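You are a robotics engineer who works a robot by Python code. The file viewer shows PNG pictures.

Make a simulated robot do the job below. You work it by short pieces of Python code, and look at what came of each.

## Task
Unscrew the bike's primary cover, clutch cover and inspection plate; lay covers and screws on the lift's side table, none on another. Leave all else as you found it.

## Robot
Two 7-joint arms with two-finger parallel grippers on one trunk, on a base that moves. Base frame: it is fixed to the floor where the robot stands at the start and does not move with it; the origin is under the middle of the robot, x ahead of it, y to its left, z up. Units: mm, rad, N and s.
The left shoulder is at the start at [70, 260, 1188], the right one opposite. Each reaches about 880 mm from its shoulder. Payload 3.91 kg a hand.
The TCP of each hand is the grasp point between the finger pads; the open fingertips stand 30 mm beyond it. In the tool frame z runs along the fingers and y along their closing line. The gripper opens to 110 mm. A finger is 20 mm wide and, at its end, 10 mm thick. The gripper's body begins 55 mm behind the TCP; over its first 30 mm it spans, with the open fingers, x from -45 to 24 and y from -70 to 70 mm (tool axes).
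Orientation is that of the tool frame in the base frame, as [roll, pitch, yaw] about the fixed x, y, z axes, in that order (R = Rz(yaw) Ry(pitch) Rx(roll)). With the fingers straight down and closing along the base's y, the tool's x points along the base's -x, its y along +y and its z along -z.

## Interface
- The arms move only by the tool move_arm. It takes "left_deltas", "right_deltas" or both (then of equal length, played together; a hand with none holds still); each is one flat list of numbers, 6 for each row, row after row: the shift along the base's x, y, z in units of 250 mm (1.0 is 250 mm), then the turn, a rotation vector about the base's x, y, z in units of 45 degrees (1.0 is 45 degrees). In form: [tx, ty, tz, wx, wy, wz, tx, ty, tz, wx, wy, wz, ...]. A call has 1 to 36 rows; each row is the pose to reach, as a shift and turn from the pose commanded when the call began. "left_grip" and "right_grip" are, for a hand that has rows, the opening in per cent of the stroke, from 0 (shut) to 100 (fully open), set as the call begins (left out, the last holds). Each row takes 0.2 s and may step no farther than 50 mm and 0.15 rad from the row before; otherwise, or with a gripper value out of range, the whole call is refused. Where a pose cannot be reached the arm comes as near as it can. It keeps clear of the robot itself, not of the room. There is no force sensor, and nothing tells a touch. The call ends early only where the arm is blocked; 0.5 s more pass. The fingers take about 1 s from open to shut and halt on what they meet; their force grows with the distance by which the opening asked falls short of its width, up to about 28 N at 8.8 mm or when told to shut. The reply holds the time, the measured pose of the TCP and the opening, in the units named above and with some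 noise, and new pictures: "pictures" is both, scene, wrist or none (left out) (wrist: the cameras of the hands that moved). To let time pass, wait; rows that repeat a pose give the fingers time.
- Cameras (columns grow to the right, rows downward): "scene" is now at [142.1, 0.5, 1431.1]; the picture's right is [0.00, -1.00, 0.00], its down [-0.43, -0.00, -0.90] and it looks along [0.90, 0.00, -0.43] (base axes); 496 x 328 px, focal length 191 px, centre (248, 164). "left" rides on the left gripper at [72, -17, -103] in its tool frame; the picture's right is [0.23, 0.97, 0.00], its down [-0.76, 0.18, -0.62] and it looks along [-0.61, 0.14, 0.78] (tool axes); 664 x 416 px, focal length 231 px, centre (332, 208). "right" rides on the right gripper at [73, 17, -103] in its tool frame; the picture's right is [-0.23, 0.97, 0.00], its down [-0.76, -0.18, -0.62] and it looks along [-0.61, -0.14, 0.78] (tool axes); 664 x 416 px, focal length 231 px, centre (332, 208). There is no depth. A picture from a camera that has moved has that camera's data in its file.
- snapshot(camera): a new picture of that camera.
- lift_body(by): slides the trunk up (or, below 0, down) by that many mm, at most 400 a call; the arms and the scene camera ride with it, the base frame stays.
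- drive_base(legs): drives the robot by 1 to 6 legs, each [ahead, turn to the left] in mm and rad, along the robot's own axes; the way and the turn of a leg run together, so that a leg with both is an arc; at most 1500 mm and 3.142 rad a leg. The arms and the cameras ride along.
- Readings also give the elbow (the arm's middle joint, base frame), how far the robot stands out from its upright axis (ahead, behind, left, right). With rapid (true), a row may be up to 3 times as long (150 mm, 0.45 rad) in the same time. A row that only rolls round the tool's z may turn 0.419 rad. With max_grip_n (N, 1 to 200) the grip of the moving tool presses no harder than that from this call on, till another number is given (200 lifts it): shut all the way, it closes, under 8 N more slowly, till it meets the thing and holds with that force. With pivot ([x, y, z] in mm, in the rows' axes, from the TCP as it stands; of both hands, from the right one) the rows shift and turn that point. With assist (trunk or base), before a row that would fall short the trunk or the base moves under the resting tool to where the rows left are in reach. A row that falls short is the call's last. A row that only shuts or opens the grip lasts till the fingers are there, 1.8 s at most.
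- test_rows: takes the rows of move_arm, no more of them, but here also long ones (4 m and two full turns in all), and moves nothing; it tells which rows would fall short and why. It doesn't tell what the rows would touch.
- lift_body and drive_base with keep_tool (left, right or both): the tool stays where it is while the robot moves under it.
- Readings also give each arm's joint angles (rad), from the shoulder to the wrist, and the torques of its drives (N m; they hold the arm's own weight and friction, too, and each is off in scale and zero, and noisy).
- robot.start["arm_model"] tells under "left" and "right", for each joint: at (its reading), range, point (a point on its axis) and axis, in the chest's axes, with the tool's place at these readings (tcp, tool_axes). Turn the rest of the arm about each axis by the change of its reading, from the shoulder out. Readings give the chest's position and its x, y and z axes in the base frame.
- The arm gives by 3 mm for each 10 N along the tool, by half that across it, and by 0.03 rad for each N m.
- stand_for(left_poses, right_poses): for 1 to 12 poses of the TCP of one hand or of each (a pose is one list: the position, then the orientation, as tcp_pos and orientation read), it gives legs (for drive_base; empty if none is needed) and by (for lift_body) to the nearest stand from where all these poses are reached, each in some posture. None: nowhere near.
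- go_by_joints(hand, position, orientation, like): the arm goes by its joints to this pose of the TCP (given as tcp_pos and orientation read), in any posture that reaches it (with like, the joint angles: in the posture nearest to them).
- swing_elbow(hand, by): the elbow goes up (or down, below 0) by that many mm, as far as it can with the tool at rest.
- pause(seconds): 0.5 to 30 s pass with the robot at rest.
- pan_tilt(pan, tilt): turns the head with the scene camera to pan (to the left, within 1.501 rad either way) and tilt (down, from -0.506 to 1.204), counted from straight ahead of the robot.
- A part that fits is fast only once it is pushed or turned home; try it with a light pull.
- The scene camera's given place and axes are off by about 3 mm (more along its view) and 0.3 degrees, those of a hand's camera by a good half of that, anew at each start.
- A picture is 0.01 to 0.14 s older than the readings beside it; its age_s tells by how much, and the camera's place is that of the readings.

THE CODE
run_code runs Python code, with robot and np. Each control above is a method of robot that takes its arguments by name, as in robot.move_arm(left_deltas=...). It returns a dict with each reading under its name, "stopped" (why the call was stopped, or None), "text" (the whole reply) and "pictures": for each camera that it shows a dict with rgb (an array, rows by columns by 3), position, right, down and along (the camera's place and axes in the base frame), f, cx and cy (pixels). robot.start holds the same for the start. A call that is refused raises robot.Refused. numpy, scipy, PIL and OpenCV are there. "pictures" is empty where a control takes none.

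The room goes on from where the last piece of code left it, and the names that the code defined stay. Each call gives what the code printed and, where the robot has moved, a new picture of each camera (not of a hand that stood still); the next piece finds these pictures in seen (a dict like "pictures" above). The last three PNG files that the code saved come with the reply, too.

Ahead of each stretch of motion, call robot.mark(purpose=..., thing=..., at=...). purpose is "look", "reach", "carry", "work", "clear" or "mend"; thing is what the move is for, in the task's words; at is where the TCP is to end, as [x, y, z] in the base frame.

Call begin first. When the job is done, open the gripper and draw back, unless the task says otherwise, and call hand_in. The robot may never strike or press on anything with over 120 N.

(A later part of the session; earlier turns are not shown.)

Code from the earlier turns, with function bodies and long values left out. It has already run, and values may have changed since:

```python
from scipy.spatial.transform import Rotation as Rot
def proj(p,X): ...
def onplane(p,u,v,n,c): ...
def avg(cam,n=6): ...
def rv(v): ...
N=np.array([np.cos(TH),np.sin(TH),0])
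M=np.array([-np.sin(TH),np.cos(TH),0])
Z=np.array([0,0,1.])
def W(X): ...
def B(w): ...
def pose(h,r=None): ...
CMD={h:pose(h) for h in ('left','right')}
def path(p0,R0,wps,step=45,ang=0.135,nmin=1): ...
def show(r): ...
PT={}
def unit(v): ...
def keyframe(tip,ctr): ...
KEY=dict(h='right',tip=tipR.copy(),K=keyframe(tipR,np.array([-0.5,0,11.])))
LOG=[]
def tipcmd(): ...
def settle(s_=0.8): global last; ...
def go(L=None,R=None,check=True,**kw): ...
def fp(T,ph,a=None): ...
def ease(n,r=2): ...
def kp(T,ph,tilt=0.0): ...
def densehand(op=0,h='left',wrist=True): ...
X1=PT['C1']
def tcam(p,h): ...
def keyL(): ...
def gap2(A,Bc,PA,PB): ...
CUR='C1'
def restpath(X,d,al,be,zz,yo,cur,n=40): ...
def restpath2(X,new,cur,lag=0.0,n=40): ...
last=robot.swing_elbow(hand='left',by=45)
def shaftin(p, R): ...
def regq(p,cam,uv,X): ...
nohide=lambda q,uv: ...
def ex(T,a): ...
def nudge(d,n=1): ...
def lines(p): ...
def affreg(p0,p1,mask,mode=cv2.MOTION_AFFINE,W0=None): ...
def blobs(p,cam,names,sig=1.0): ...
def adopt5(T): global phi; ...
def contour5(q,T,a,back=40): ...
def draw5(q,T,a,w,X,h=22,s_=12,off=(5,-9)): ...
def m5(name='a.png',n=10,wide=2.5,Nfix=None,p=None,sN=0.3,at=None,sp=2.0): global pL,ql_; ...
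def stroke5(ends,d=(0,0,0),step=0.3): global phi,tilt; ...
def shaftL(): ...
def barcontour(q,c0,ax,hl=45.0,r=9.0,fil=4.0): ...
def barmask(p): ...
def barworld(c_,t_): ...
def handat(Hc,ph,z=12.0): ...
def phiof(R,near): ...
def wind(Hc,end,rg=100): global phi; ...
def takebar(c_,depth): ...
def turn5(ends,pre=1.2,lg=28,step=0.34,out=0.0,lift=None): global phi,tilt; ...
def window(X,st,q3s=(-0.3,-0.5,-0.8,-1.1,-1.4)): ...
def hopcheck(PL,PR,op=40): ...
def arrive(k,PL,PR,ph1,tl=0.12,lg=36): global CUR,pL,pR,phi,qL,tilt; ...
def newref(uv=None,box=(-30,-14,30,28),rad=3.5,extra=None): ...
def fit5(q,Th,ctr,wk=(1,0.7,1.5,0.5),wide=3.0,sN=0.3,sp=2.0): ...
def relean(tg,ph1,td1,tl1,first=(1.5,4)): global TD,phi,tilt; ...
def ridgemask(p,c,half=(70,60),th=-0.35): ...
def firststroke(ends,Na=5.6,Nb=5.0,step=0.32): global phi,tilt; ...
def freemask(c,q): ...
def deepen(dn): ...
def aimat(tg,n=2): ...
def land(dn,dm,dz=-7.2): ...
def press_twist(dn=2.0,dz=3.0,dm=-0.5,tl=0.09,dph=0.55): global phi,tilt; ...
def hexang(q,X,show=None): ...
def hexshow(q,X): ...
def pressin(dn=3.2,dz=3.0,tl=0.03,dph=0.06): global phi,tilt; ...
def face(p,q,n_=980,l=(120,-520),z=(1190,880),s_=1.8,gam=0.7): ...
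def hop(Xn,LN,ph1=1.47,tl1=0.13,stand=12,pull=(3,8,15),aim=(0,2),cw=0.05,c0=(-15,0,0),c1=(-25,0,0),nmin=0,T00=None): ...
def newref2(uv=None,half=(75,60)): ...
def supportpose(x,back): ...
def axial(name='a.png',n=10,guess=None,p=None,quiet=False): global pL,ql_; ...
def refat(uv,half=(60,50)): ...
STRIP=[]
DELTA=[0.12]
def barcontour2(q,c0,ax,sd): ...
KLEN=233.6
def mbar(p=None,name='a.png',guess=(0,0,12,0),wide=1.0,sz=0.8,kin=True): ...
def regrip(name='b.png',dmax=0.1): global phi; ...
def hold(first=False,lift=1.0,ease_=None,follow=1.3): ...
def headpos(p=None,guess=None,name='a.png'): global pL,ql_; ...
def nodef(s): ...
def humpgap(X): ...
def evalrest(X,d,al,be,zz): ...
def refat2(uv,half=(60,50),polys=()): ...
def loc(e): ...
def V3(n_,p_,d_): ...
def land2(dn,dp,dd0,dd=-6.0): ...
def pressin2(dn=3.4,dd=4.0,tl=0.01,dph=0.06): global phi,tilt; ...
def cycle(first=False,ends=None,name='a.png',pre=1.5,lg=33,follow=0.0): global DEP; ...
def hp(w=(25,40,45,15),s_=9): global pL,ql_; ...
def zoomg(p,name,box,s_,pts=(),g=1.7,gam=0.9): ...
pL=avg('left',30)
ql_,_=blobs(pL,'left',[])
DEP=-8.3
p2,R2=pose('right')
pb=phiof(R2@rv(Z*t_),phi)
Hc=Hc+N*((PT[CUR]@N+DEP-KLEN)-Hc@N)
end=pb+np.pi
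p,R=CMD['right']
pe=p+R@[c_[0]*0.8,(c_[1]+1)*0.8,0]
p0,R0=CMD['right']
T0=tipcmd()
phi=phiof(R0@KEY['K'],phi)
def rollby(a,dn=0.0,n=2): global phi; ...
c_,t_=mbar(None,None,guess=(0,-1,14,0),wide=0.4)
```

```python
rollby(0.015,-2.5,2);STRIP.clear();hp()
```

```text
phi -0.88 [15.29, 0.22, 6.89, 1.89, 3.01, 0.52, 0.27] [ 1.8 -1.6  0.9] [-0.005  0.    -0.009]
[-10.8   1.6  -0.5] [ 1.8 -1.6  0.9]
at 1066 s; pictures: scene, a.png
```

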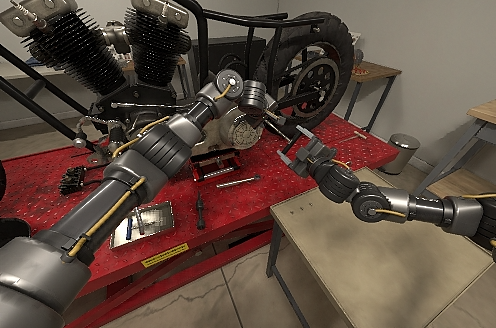

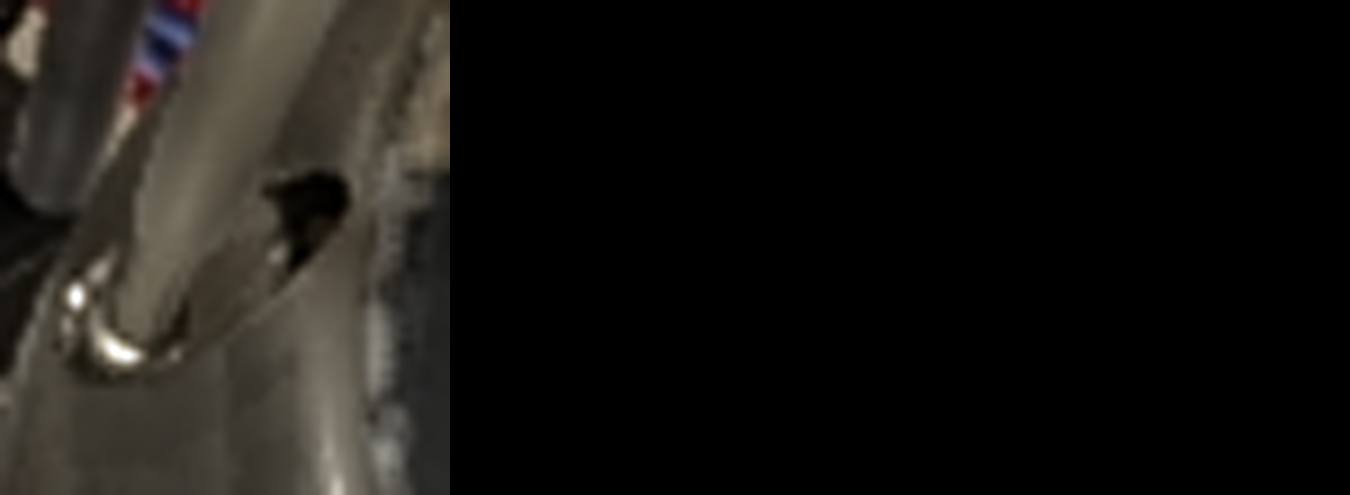

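```python
robot.mark(purpose='work',thing='primary cover screw: draw it out wedged on the key',at=[float(x) for x in CMD['right'][0]-30*N])
TD=unit(Z+0.45*M);p0,R0=CMD['right'];T0=tipcmd();X=PT[CUR]
P=path(p0,R0,[kp(T0+B([-0.2,0,1.0]),phi,0.03),kp(T0+B([-0.5,0,2.0]),phi,0.07),kp(T0+B([-1.5,0,3.0]),phi,0.10),kp(T0+B([-4,0,3.5]),phi,0.11)])
go(R=P,quiet=True);tilt=0.11;settle(0.5);hp();print(last['right_joint torques'])
box=(303,190,351,234);zoomg(pL,'b.png',box,20,pts=[proj(ql_,PT[CUR]+d*N) for d in (0,-10,-20,-30,-40,-50)]);e=m5(p=pL,at=[-13.5,0,0],wide=3,sp=3,sN=0.5,name=None)
```

```text
[-14.8   1.6   3. ] [ 0.9 -1.3  2.6]
[15.81, 1.6, 6.48, 2.86, 2.8, 0.58, 0.28]
t 1067.5 phi -0.88 tip [-13.46  -1.51   3.48] cmd [-14.8   1.6   3. ] axis [0.025 0.105] score 26 err [ 0.9 -1.3  2.6] scale -0.17 tq [15.81, 1.6, 6.48, 2.86, 2.8, 0.58, 0.28]
at 1068 s; pictures: scene, right, a.png, b.png
```

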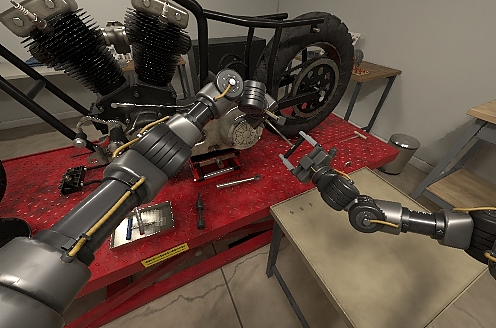

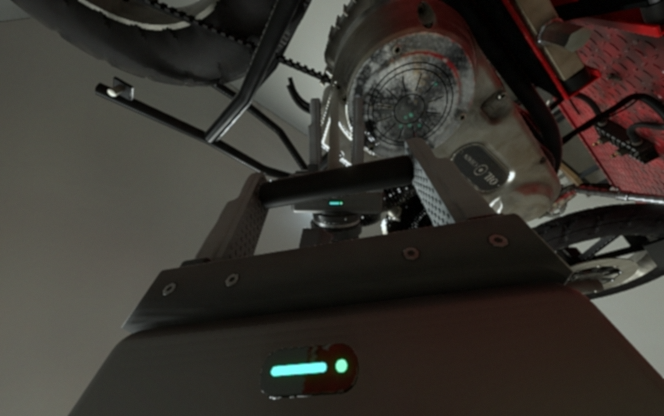

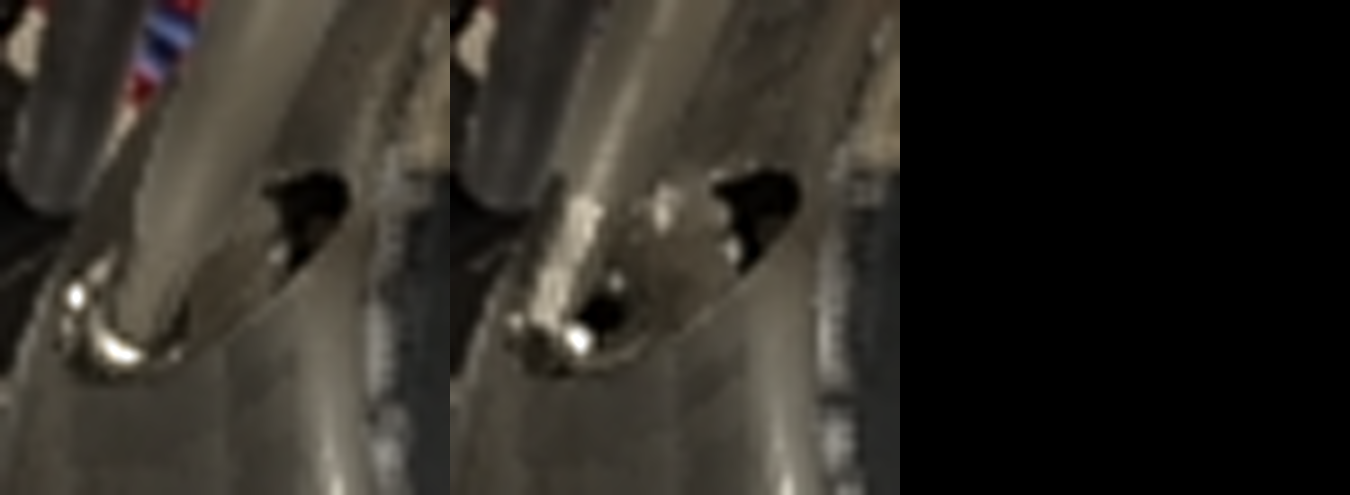

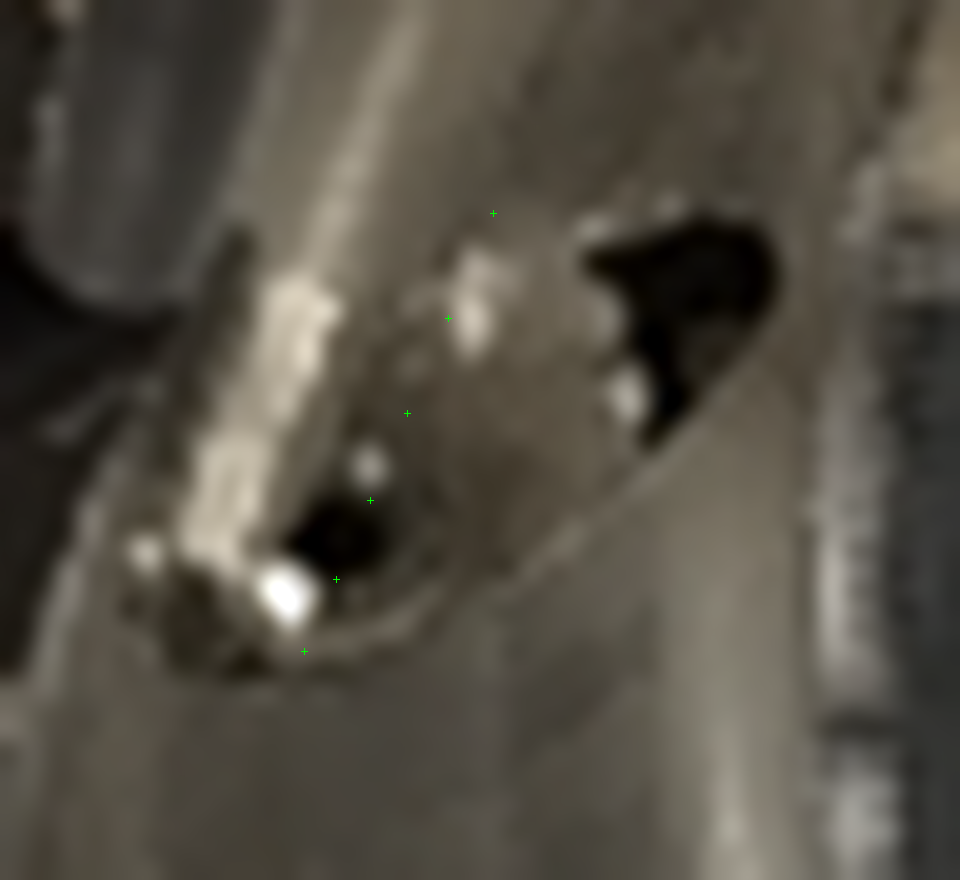

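```python
c_,t_=mbar(None,None,guess=(0,-1,14,0),wide=0.4,kin=False,sz=3,pw=0.2);print(c_,t_,KEY['tip'])
HEAD=onplane(ql_,303+335/20,190+530/20,N,PT[CUR]@N-15.5);print(W(HEAD-PT[CUR]))
e=m5(p=pL,at=[-15.5,-3,2],wide=3,sp=3,sN=0.3,name=None);T=LOG[-1]['T'];adopt5(T+(((tipcmd()-T)@N)-1.5)*N)
robot.mark(purpose='mend',thing='primary cover screw: set the key into it again',at=[float(x) for x in CMD['right'][0]])
td=-rv(N*0.52)@(-(np.cos(phi)*M+np.sin(phi)*Z));print(W(td))
relean(W(HEAD-PT[CUR]-3.5*N+1.3*td),phi,td,0.12,first=(1.5,3));e=m5(at=W(tipcmd()-PT[CUR]),wide=4,sp=3);print(loc(e),'rel head',loc(e-W(HEAD-PT[CUR])))
```

```text
bar [ 0.  -1.1 13.6] turn 0.013 score 36;[ 0.033 -1.069 13.614] 0.012749894152036395 [  1.256   0.477 247.6  ]
[-15.5    -0.781   0.428]
t 1067.5 phi -0.88 tip [-15.51  -5.83   4.59] cmd [-14.8   1.6   3. ] axis [0.01  0.109] score 26 err [ 0.9 -1.3  2.6] scale -0.17 tq [15.81, 1.6, 6.48, 2.86, 2.8, 0.58, 0.28]
tip in tool [  5.7  -5.6 245.9]
[-0.     0.938 -0.348]
t 1069.8 phi -0.88 tip [-19.     1.75  -0.73] cmd [-19.    0.4  -0. ] axis [ 0.129 -0.05 ] score 31 err [ 0.2 -1.6  1.9] scale -0.04 tq [15.23, 0.53, 7.11, 1.27, 3.51, 0.27, 0.22]
[-19.     0.24   1.89] rel head [-3.5   0.26  2.78]
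at 1070 s; pictures: scene, right, a.png
```

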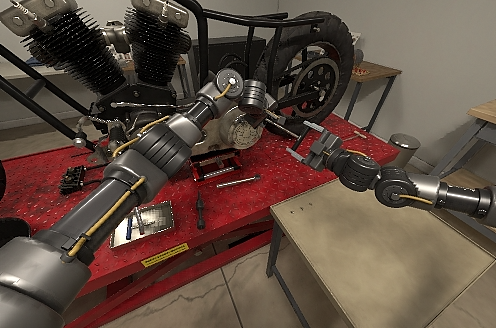

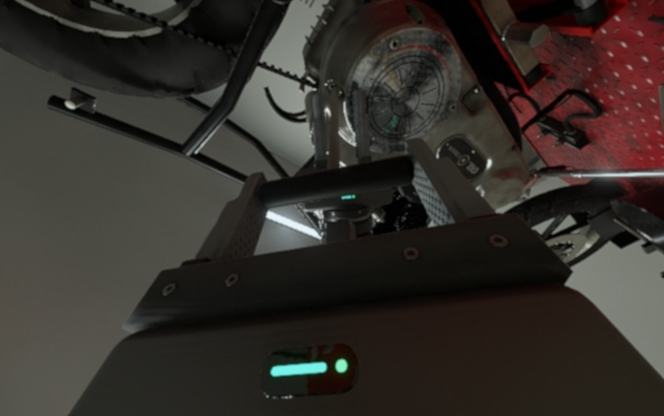

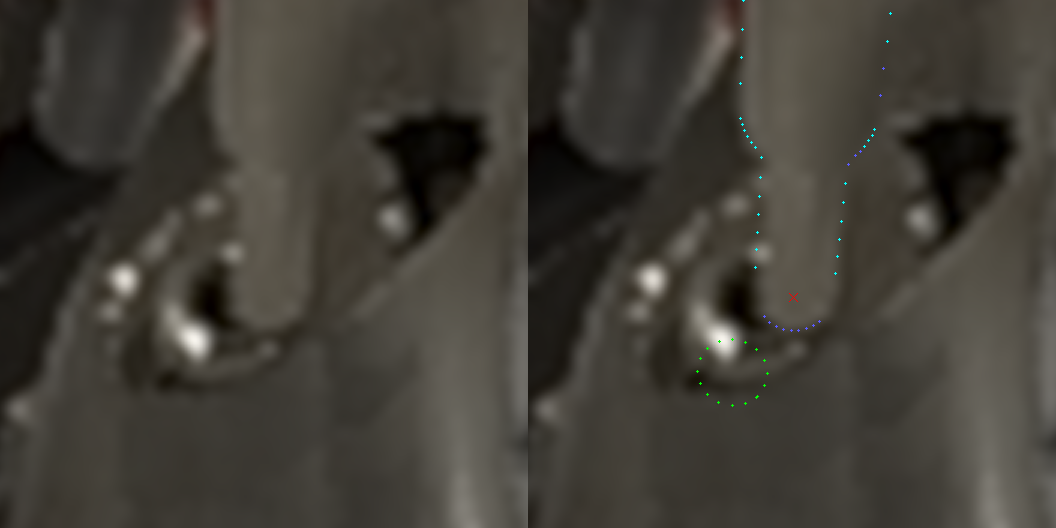

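```python
T0=tipcmd();go(R=[kp(T0+V3(*d),phi,tilt) for d in ([1.0,-0.2,-0.6],[2.8,-0.2,-0.8],[4.2,-0.2,-0.9],[4.9,-0.2,-1.6],[5.4,-0.2,-3],[5.8,-0.2,-5],[6.0,-0.2,-7])],quiet=True);settle(0.5);e=m5(at=[-13,0,0],wide=4,sp=4);print(loc(e))
```

```text
t 1072.2 phi -0.88 tip [-13.01  -4.41   1.94] cmd [-13.   -6.2   2.2] axis [ 0.133 -0.049] score 42 err [ 0.  -0.3  2.1] scale -0.04 tq [15.94, 0.76, 7.21, 1.22, 3.48, 0.22, 0.26]
[-13.01  -0.53  -4.81]
at 1072 s; pictures: scene, right, a.png
```

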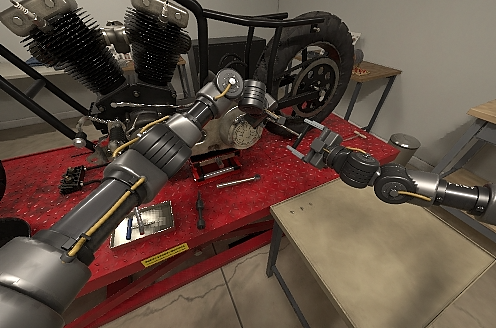

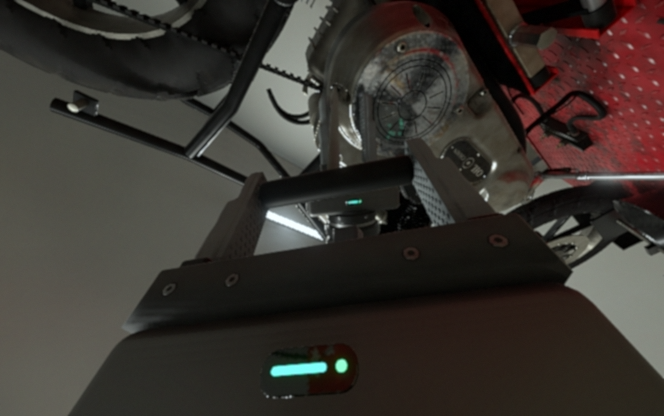

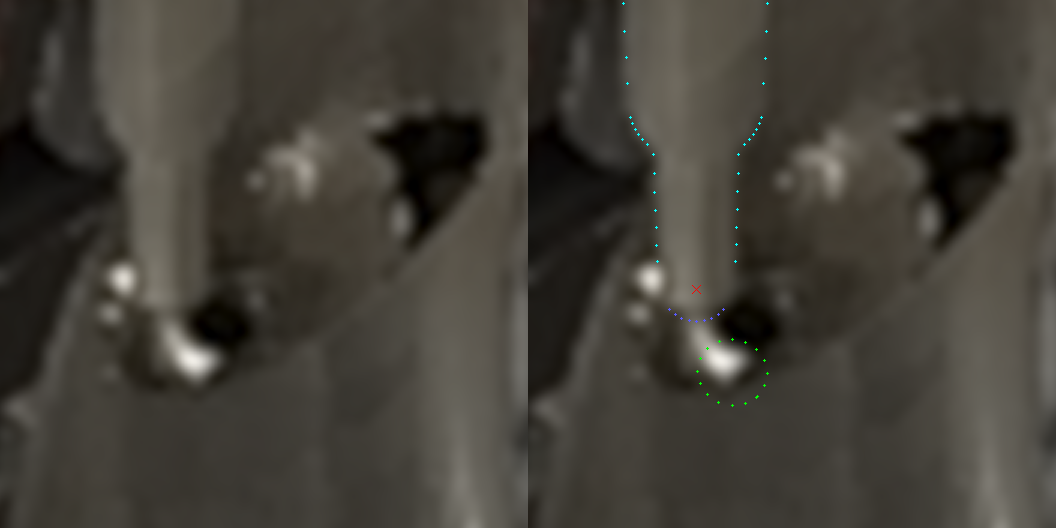

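```python
HEAD=onplane(ql_,*(proj(ql_,PT[CUR])+[5,-9]-22+np.array([220,322])/12),N,PT[CUR]@N-11.5);print(W(HEAD-PT[CUR]))
T0=tipcmd();go(R=[kp(T0+V3(*d),phi,tilt) for d in ([-1.5,0,0.5],[-1.8,0.4,3.5],[-1.5,0.5,5.4])],quiet=True);settle(0.5);e=m5(at=[-14.5,1,-0.5],wide=4,sp=4);print(loc(e),'rel head',loc(e-W(HEAD-PT[CUR])))
```

```text
[-11.5    -0.268   0.322]
t 1074.3 phi -0.88 tip [-14.51   0.    -0.47] cmd [-14.5  -1.    0.8] axis [ 0.129 -0.052] score 41 err [ 0.7 -1.6  0.8] scale -0.04 tq [15.87, 0.85, 7.22, 1.39, 3.41, 0.27, 0.26]
[-14.51  -0.41   0.17] rel head [-3.01 -0.55  0.53]
at 1074 s; pictures: scene, right, a.png
```

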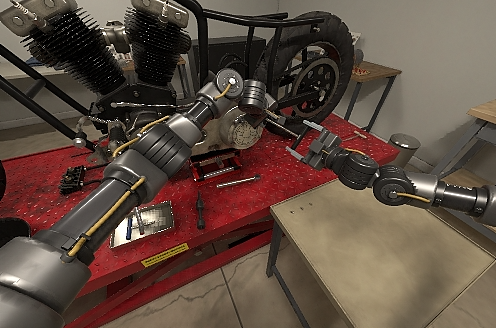

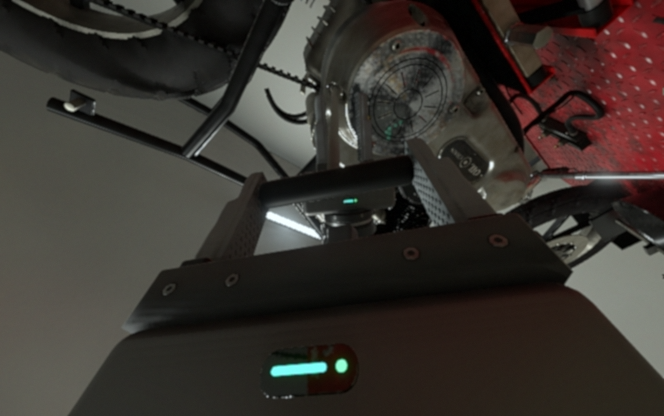

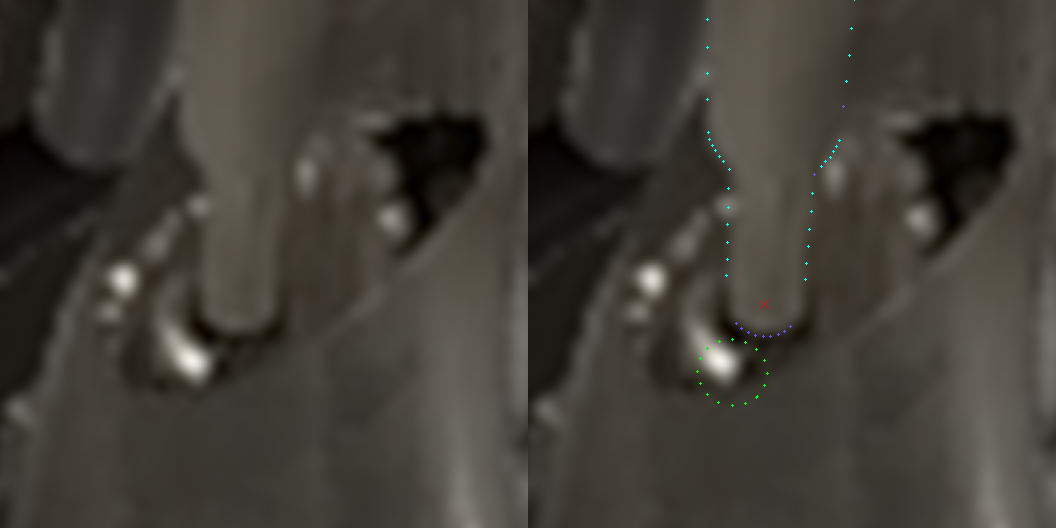

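```python
T0=tipcmd();go(R=[kp(T0+V3(*d),phi,tilt) for d in ([0.8,0.4,0.7],[3.2,0.4,0.7],[4.8,0.4,0.6],[5.2,0.4,-1.5],[5.3,0.4,-3.8],[5.3,0.4,-5.6])],quiet=True);settle(0.5);e=m5(at=[-10.5,0,0],wide=4,sp=4);print(loc(e))
```

```text
t 1076.5 phi -0.88 tip [-10.51  -0.87   0.23] cmd [-9.2 -6.1  3.1] axis [ 0.139 -0.056] score 39 err [-0.6 -0.5  1.8] scale -0.39 tq [16.9, 0.38, 8.13, 0.14, 4.21, -0.08, 0.25]
[-10.51  -0.24  -0.9 ]
at 1077 s; pictures: scene, right, a.png
```

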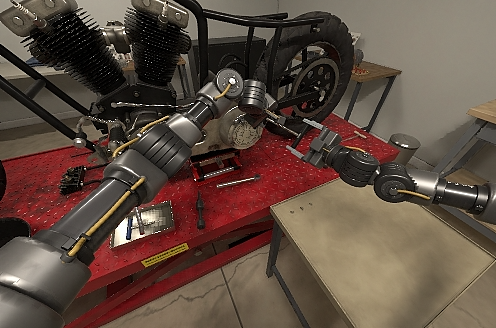

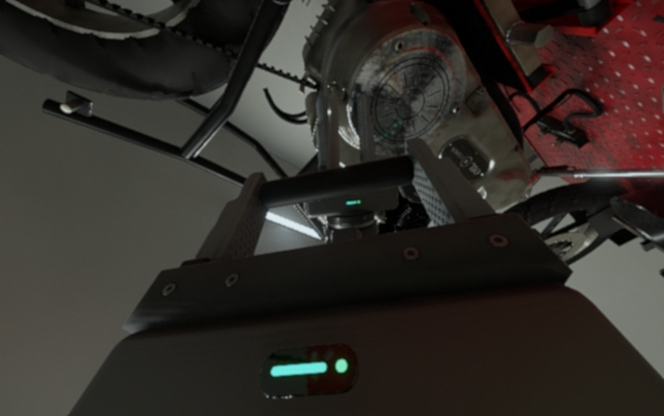

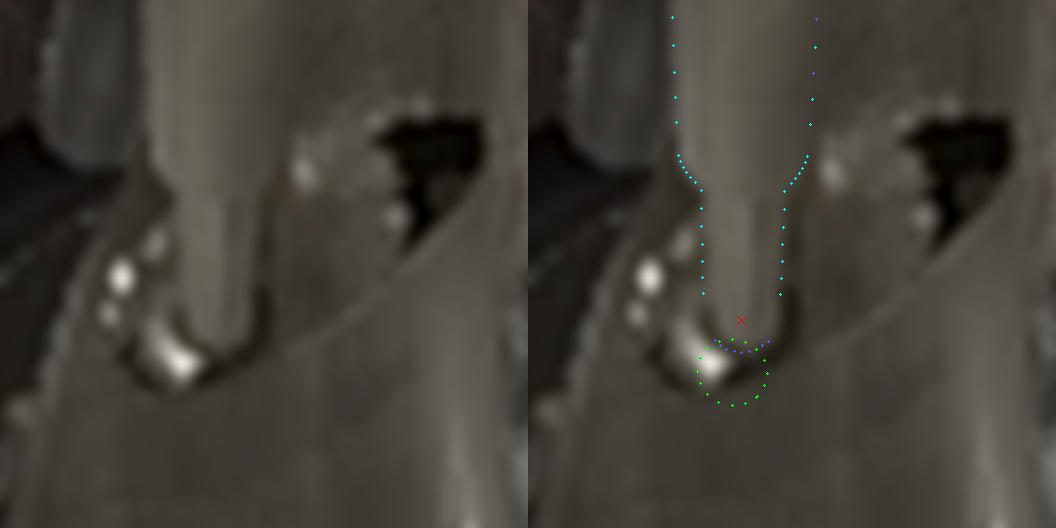

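```python
T0=tipcmd();P=[kp(T0+V3(dn,0,dd),phi,t) for dn,dd,t in ((0.6,0.3,0.10),(1.3,1.2,0.07),(2.2,2.6,0.04),(3.4,4.2,0.015),(4.6,5.2,0.0))]
go(R=P,quiet=True);tilt=0.0;settle(0.5);STRIP.clear();print('axial',axial('a.png',guess=-7));print(last['right_joint torques'])
```

```text
t 1078.5 turns 8.61 tip [-4.67  0.62  2.28] score 46 cmdN -4.6 errR [-3.  -1.2  1.7] grips 36.6 89.3
axial -4.6689870185405375
[16.39, -1.19, 7.48, 0.88, 3.0, 0.64, 0.25]
at 1079 s; pictures: scene, right, a.png
```

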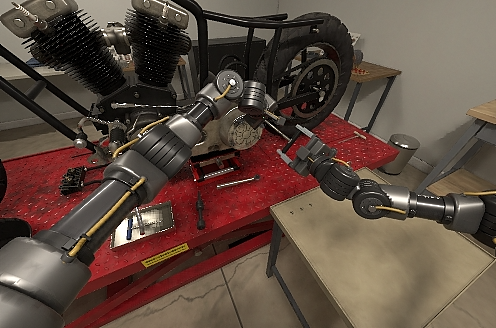

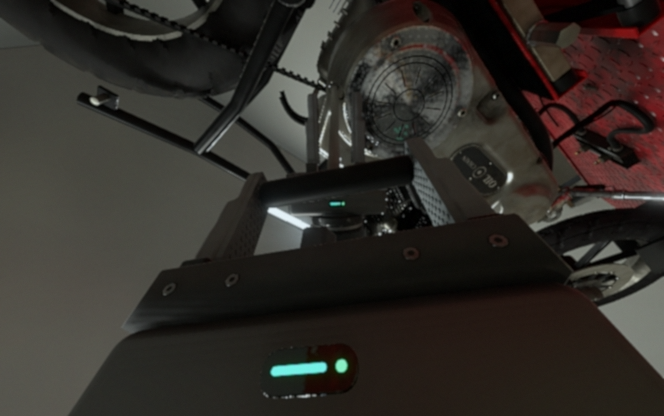

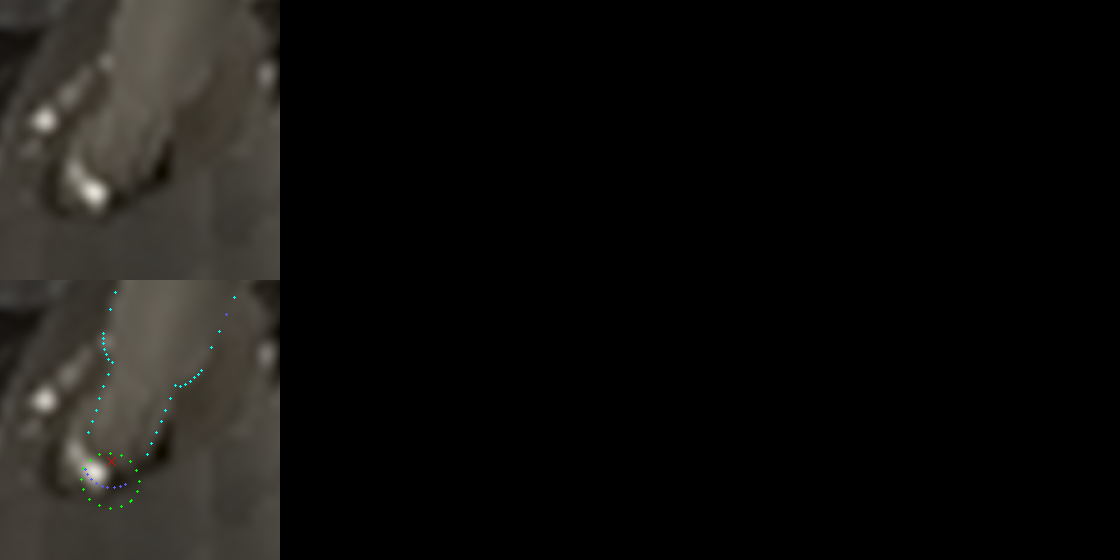

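```python
robot.mark(purpose='work',thing='primary cover screw: draw it out on the key with a twist',at=[float(x) for x in CMD['right'][0]-20*N])
rollby(-0.09,-3.2,2)
```

```text
phi -0.97 [15.13, -0.17, 6.57, 1.59, 2.51, 0.48, 0.24] [ 0.3 -1.2  0.7] [ 0.003 -0.012 -0.012]
at 1080 s; pictures: scene, right
```

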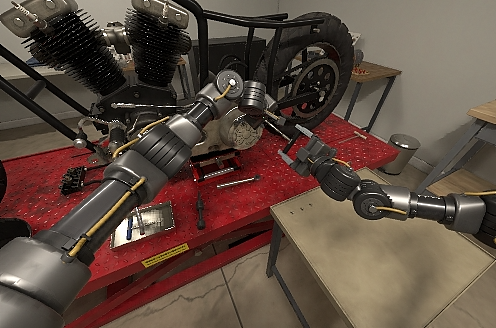

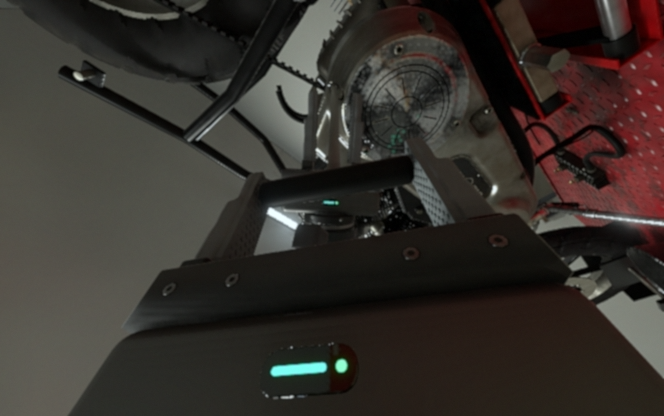

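```python
rollby(-0.10,-0.8,2)
if last['right_joint torques'][6]>0.1:
    rollby(-0.35,-2.4,4)
STRIP.clear();hp();box=(303,190,351,234);zoomg(pL,'b.png',box,20,pts=[proj(ql_,PT[CUR]+d*N) for d in (0,-10,-20,-30,-40,-50)]);e=m5(p=pL,at=[(tipcmd()-PT[CUR])@N+1,0,0],wide=3,sp=3,sN=0.5,name=None)
```

```text
phi -1.07 [14.85, 0.83, 6.09, 1.74, 2.41, 0.29, 0.15] [0.8 0.1 1.8] [ 0.008 -0.015 -0.011]
phi -1.42 [15.35, -0.37, 6.77, 1.52, 3.06, 0.52, 0.24] [ 0.3 -1.6  2.1] [ 0.001 -0.007 -0.005]
[-11.   -1.2   1.3] [ 0.3 -1.6  2.1]
t 1083.1 phi -1.42 tip [-9.99 -2.95  1.43] cmd [-11.   -1.2   1.3] axis [-0.004 -0.001] score 26 err [ 0.3 -1.6  2.1] scale -0.12 tq [15.35, -0.37, 6.77, 1.52, 3.06, 0.52, 0.24]
at 1083 s; pictures: scene, right, a.png, b.png
```

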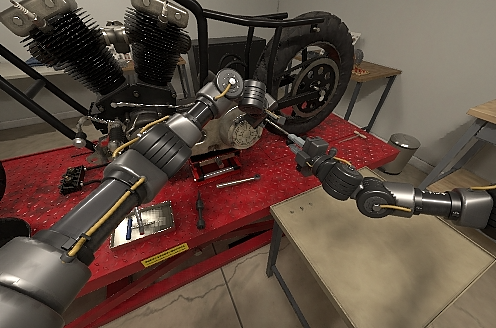

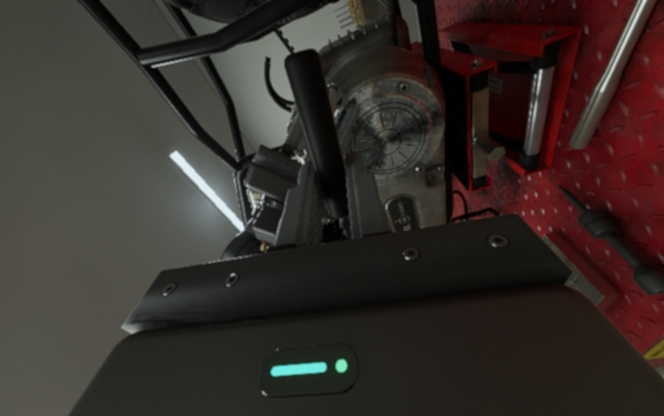

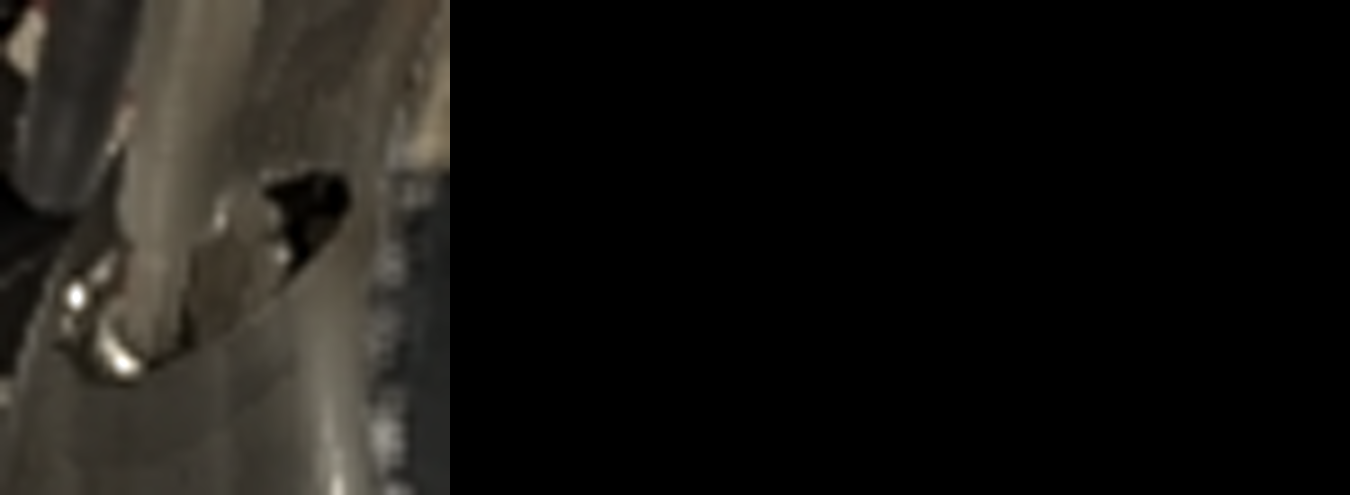

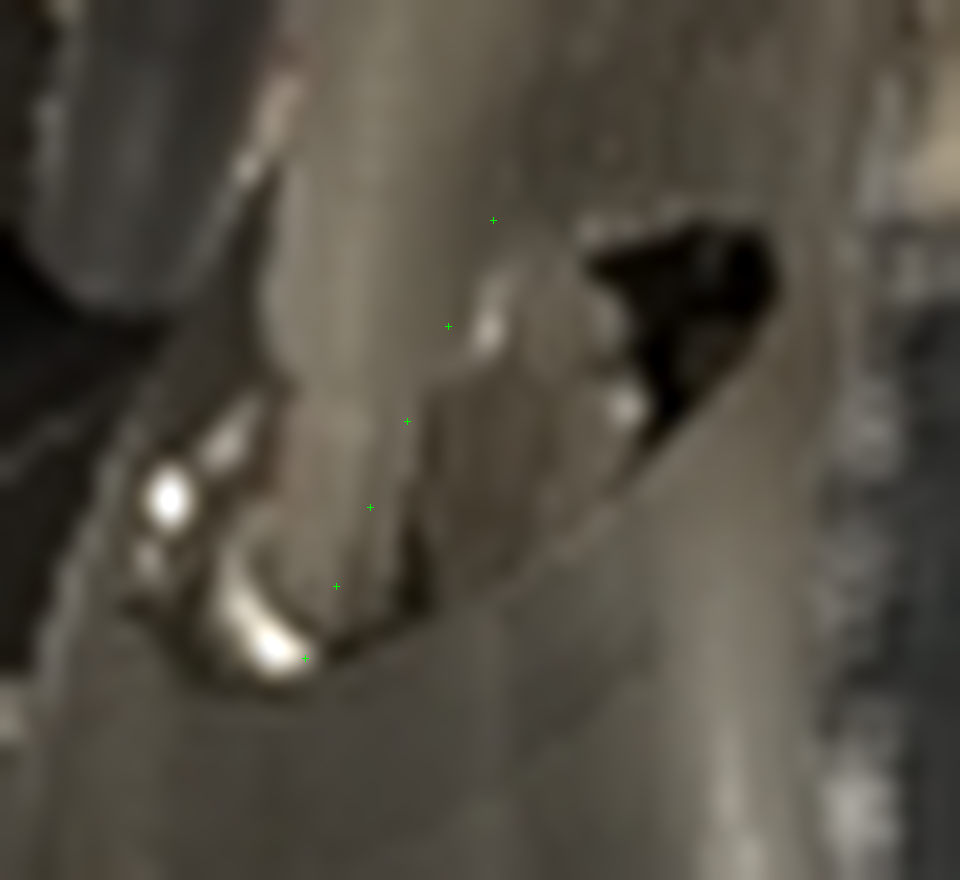

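```python
show(last);pR=avg('right',14);zoomg(pR,'c.png',(220,20,440,260),4,g=1.8,gam=0.7);zoomg(pL,'b.png',(220,0,440,260),4,g=1.3)
```

```text
t=1083.1 stopped=None
 left W=[ 895.4 -415.6 1067.9] err=[ 0.5 -1.1 -1.6] rot=[-0.    -0.003  0.001] grip=36.6 q=[ 1.43 -0.08 -0.81  0.8  -1.   -0.84  2.46]
 right W=[ 728.8 -428.8 1059.2] err=[ 0.3 -1.6  2.1] rot=[ 0.001 -0.007 -0.005] grip=16.3 q=[ 1.32  0.73 -1.76  1.98  0.5  -0.67 -0.24]
at 1083 s; pictures: c.png, b.png
```

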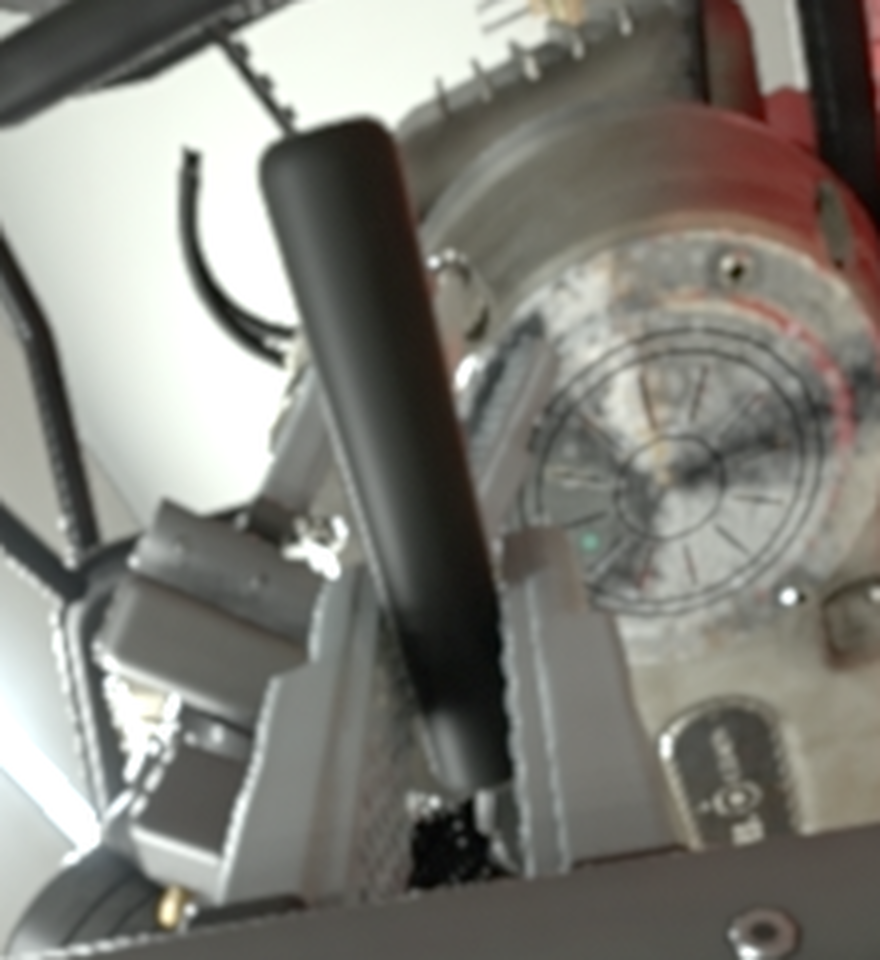

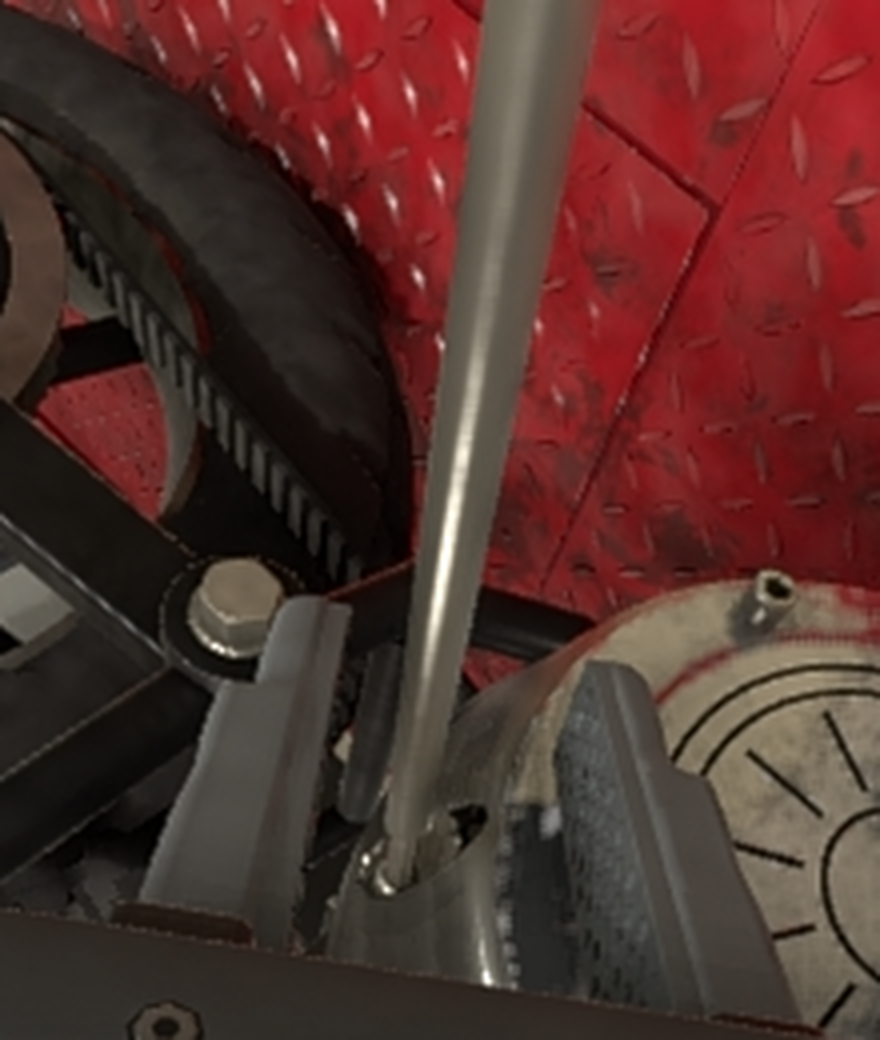

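```python
DEP=-7.0
best=[]
for gx in (18,26,34):
    c_,t_=mbar(pR,'b%d.png'%gx,guess=(gx,-1,14,np.pi/2*45),wide=0.6,sz=2.0,pw=0.05);print()
X=PT[CUR];pt,Rt=CMD['right'];Hc=pt+Rt@c_;print(W(Hc-X))
T,a,w,s_=fit5(ql_,X-7*N,Hc,wk=(1,0.7,1.5,0),wide=3,sN=1.0,sp=2);print(W(T-X),W(a),s_)
```

```text
bar [21.5 -1.  15. ] turn 1.594 score 26;
 bar [21.4 -1.3 15.1] turn 1.593 score 27;
 bar [32.6  1.6 15.3] turn 1.643 score 20;
[-240.952  -33.258   -5.633]
[-6.945  0.575  1.213] [0.991 0.131 0.035] 35.15004311282451
at 1083 s; pictures: b18.png, b26.png, b34.png
```

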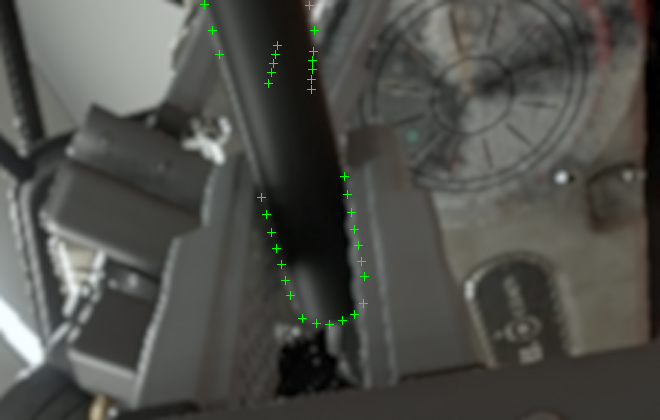

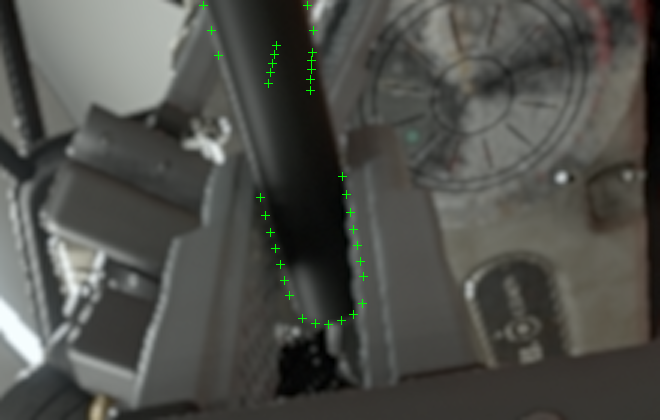

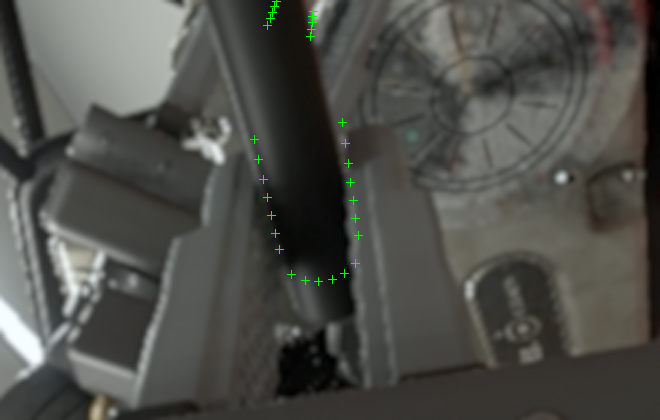

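```python
robot.mark(purpose='mend',thing='primary cover screw: bring the key back onto its axis and free the screw',at=[float(x) for x in CMD['right'][0]])
X=PT[CUR];pt,Rt=CMD['right'];p2,R2=pose('right');T=X-7*N
KEY['ctr']=np.array([21.5,-0.3,15.0]);t1=Rt.T@(T-pt);t2=R2.T@(T-p2);KEY['tip']=0.5*(t1+t2);KEY['tip'][2]=t1[2];KEY['K']=keyframe(KEY['tip'],KEY['ctr']);print(t1.round(1),t2.round(1))
phi=phiof(Rt@KEY['K'],phi);print(phi,W(Rt@KEY['K'][:,2]))
P=path(pt,Rt,[kp(T+0.5*N,phi,0.0)],ang=0.035);P+=[kp(T+0.5*N-0.3*t*N,phi-0.85*t,0) for t in np.linspace(0,1,8)[1:]]
print(min(gap2(densehand(36,'left'),densehand(16,'right'),[CMD['left']],P)))
go(R=P,quiet=True);phi-=0.85;tilt=0;settle(0.5);print(last['right_joint torques'],last['right_gripper_width']);STRIP.clear();DEP=axial('a.png',guess=-6)
```

```text
[  4.8  -4.2 250. ] [  2.5  -0.  249.8]
-1.4139506136410802 [0.995 0.102 0.001]
20
[15.79, -0.54, 6.36, 1.42, 2.54, 0.42, 0.23] 15.9
t 1086.1 turns 8.61 tip [-5.53  0.33  3.57] score 41 cmdN -6.8 errR [-1.4 -1.   1.3] grips 36.6 15.9
at 1086 s; pictures: scene, right, a.png
```

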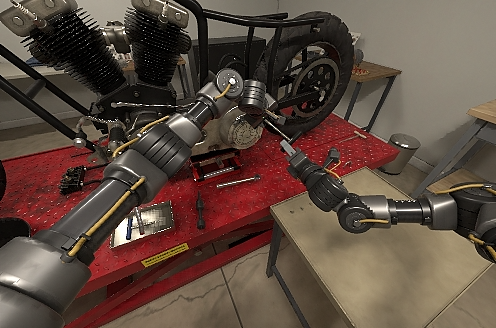

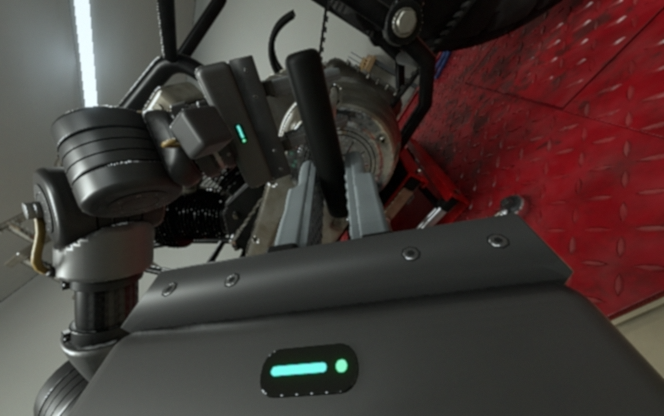

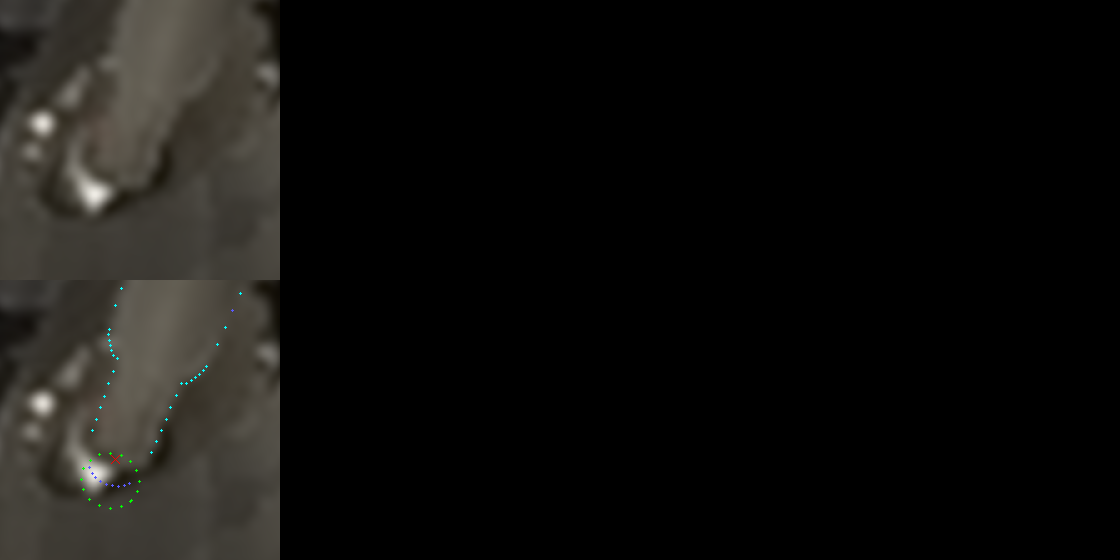

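```python
def kturn(a,d,n,tl=None,rapid=False,lat=(0,0)):
    global phi,tilt
    T0=tipcmd();tl=tilt if tl is None else tl
    go(R=[kp(T0+B([d,*lat])*t,phi+a*t,tilt+(tl-tilt)*t) for t in (ease(n,1) if n>3 else np.linspace(0,1,n+1)[1:])],quiet=True,rapid=rapid);phi+=a;tilt=tl;settle(0.5)
    print('phi %.2f'%phi,'tip',W(tipcmd()-PT[CUR]).round(1),'tq7',last['right_joint torques'][6],'grip',last['right_gripper_width'],'err',W(pose('right')[0]-CMD['right'][0]).round(1),W(Rot.from_matrix(pose('right')[1]@CMD['right'][1].T).as_rotvec()).round(3))
kturn(-0.33,-1.8,3)
```

```text
phi -2.59 tip [-8.6  0.   0. ] tq7 0.24 grip 15.9 err [ 1.3 -2.4  1.1] [ 0.002 -0.009  0.013]
at 1088 s; pictures: scene, right
```

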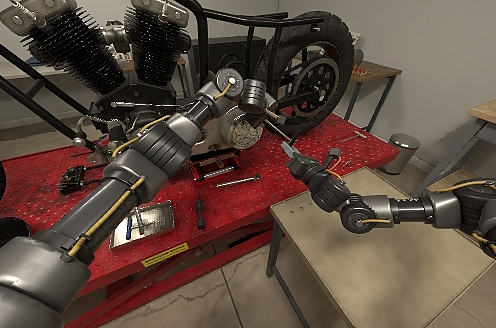

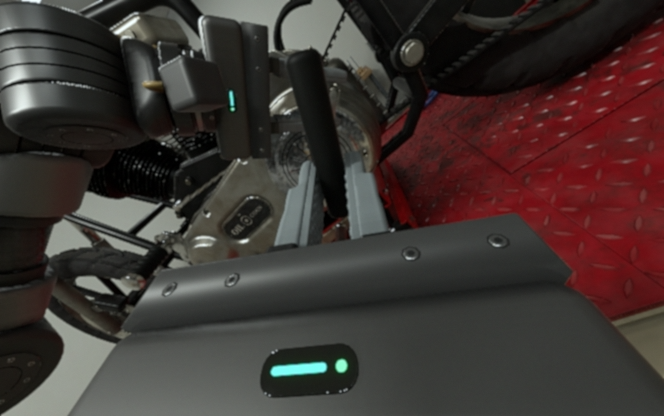

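```python
kturn(-0.25,-0.8,2)
if last['right_joint torques'][6]>0.17 and last['right_gripper_width']<16.4:
    kturn(-0.9,-3.2,8)
STRIP.clear();hp();box=(303,190,351,234);zoomg(pL,'b.png',box,20,pts=[proj(ql_,PT[CUR]+d*N) for d in (0,-10,-20,-30,-40,-50)]);e=m5(p=pL,at=[(tipcmd()-PT[CUR])@N+2,0,0],wide=3,sp=3,sN=0.5,name=None)
```

```text
phi -2.84 tip [-9.4  0.   0. ] tq7 0.29 grip 15.9 err [-0.2 -1.2  0.9] [-0.001 -0.005  0.009]
phi -3.74 tip [-12.6   0.    0. ] tq7 0.3 grip 15.9 err [-0.5 -1.8  1.8] [-0.001  0.007  0.009]
[-12.6   0.    0. ] [-0.5 -1.8  1.8]
t 1091.4 phi -3.74 tip [-10.62  -1.95  -1.03] cmd [-12.6   0.    0. ] axis [ 0.    -0.008] score 43 err [-0.5 -1.8  1.8] scale -0.04 tq [15.93, -0.98, 5.95, 0.67, 3.05, 0.36, 0.3]
at 1091 s; pictures: scene, right, a.png, b.png
```

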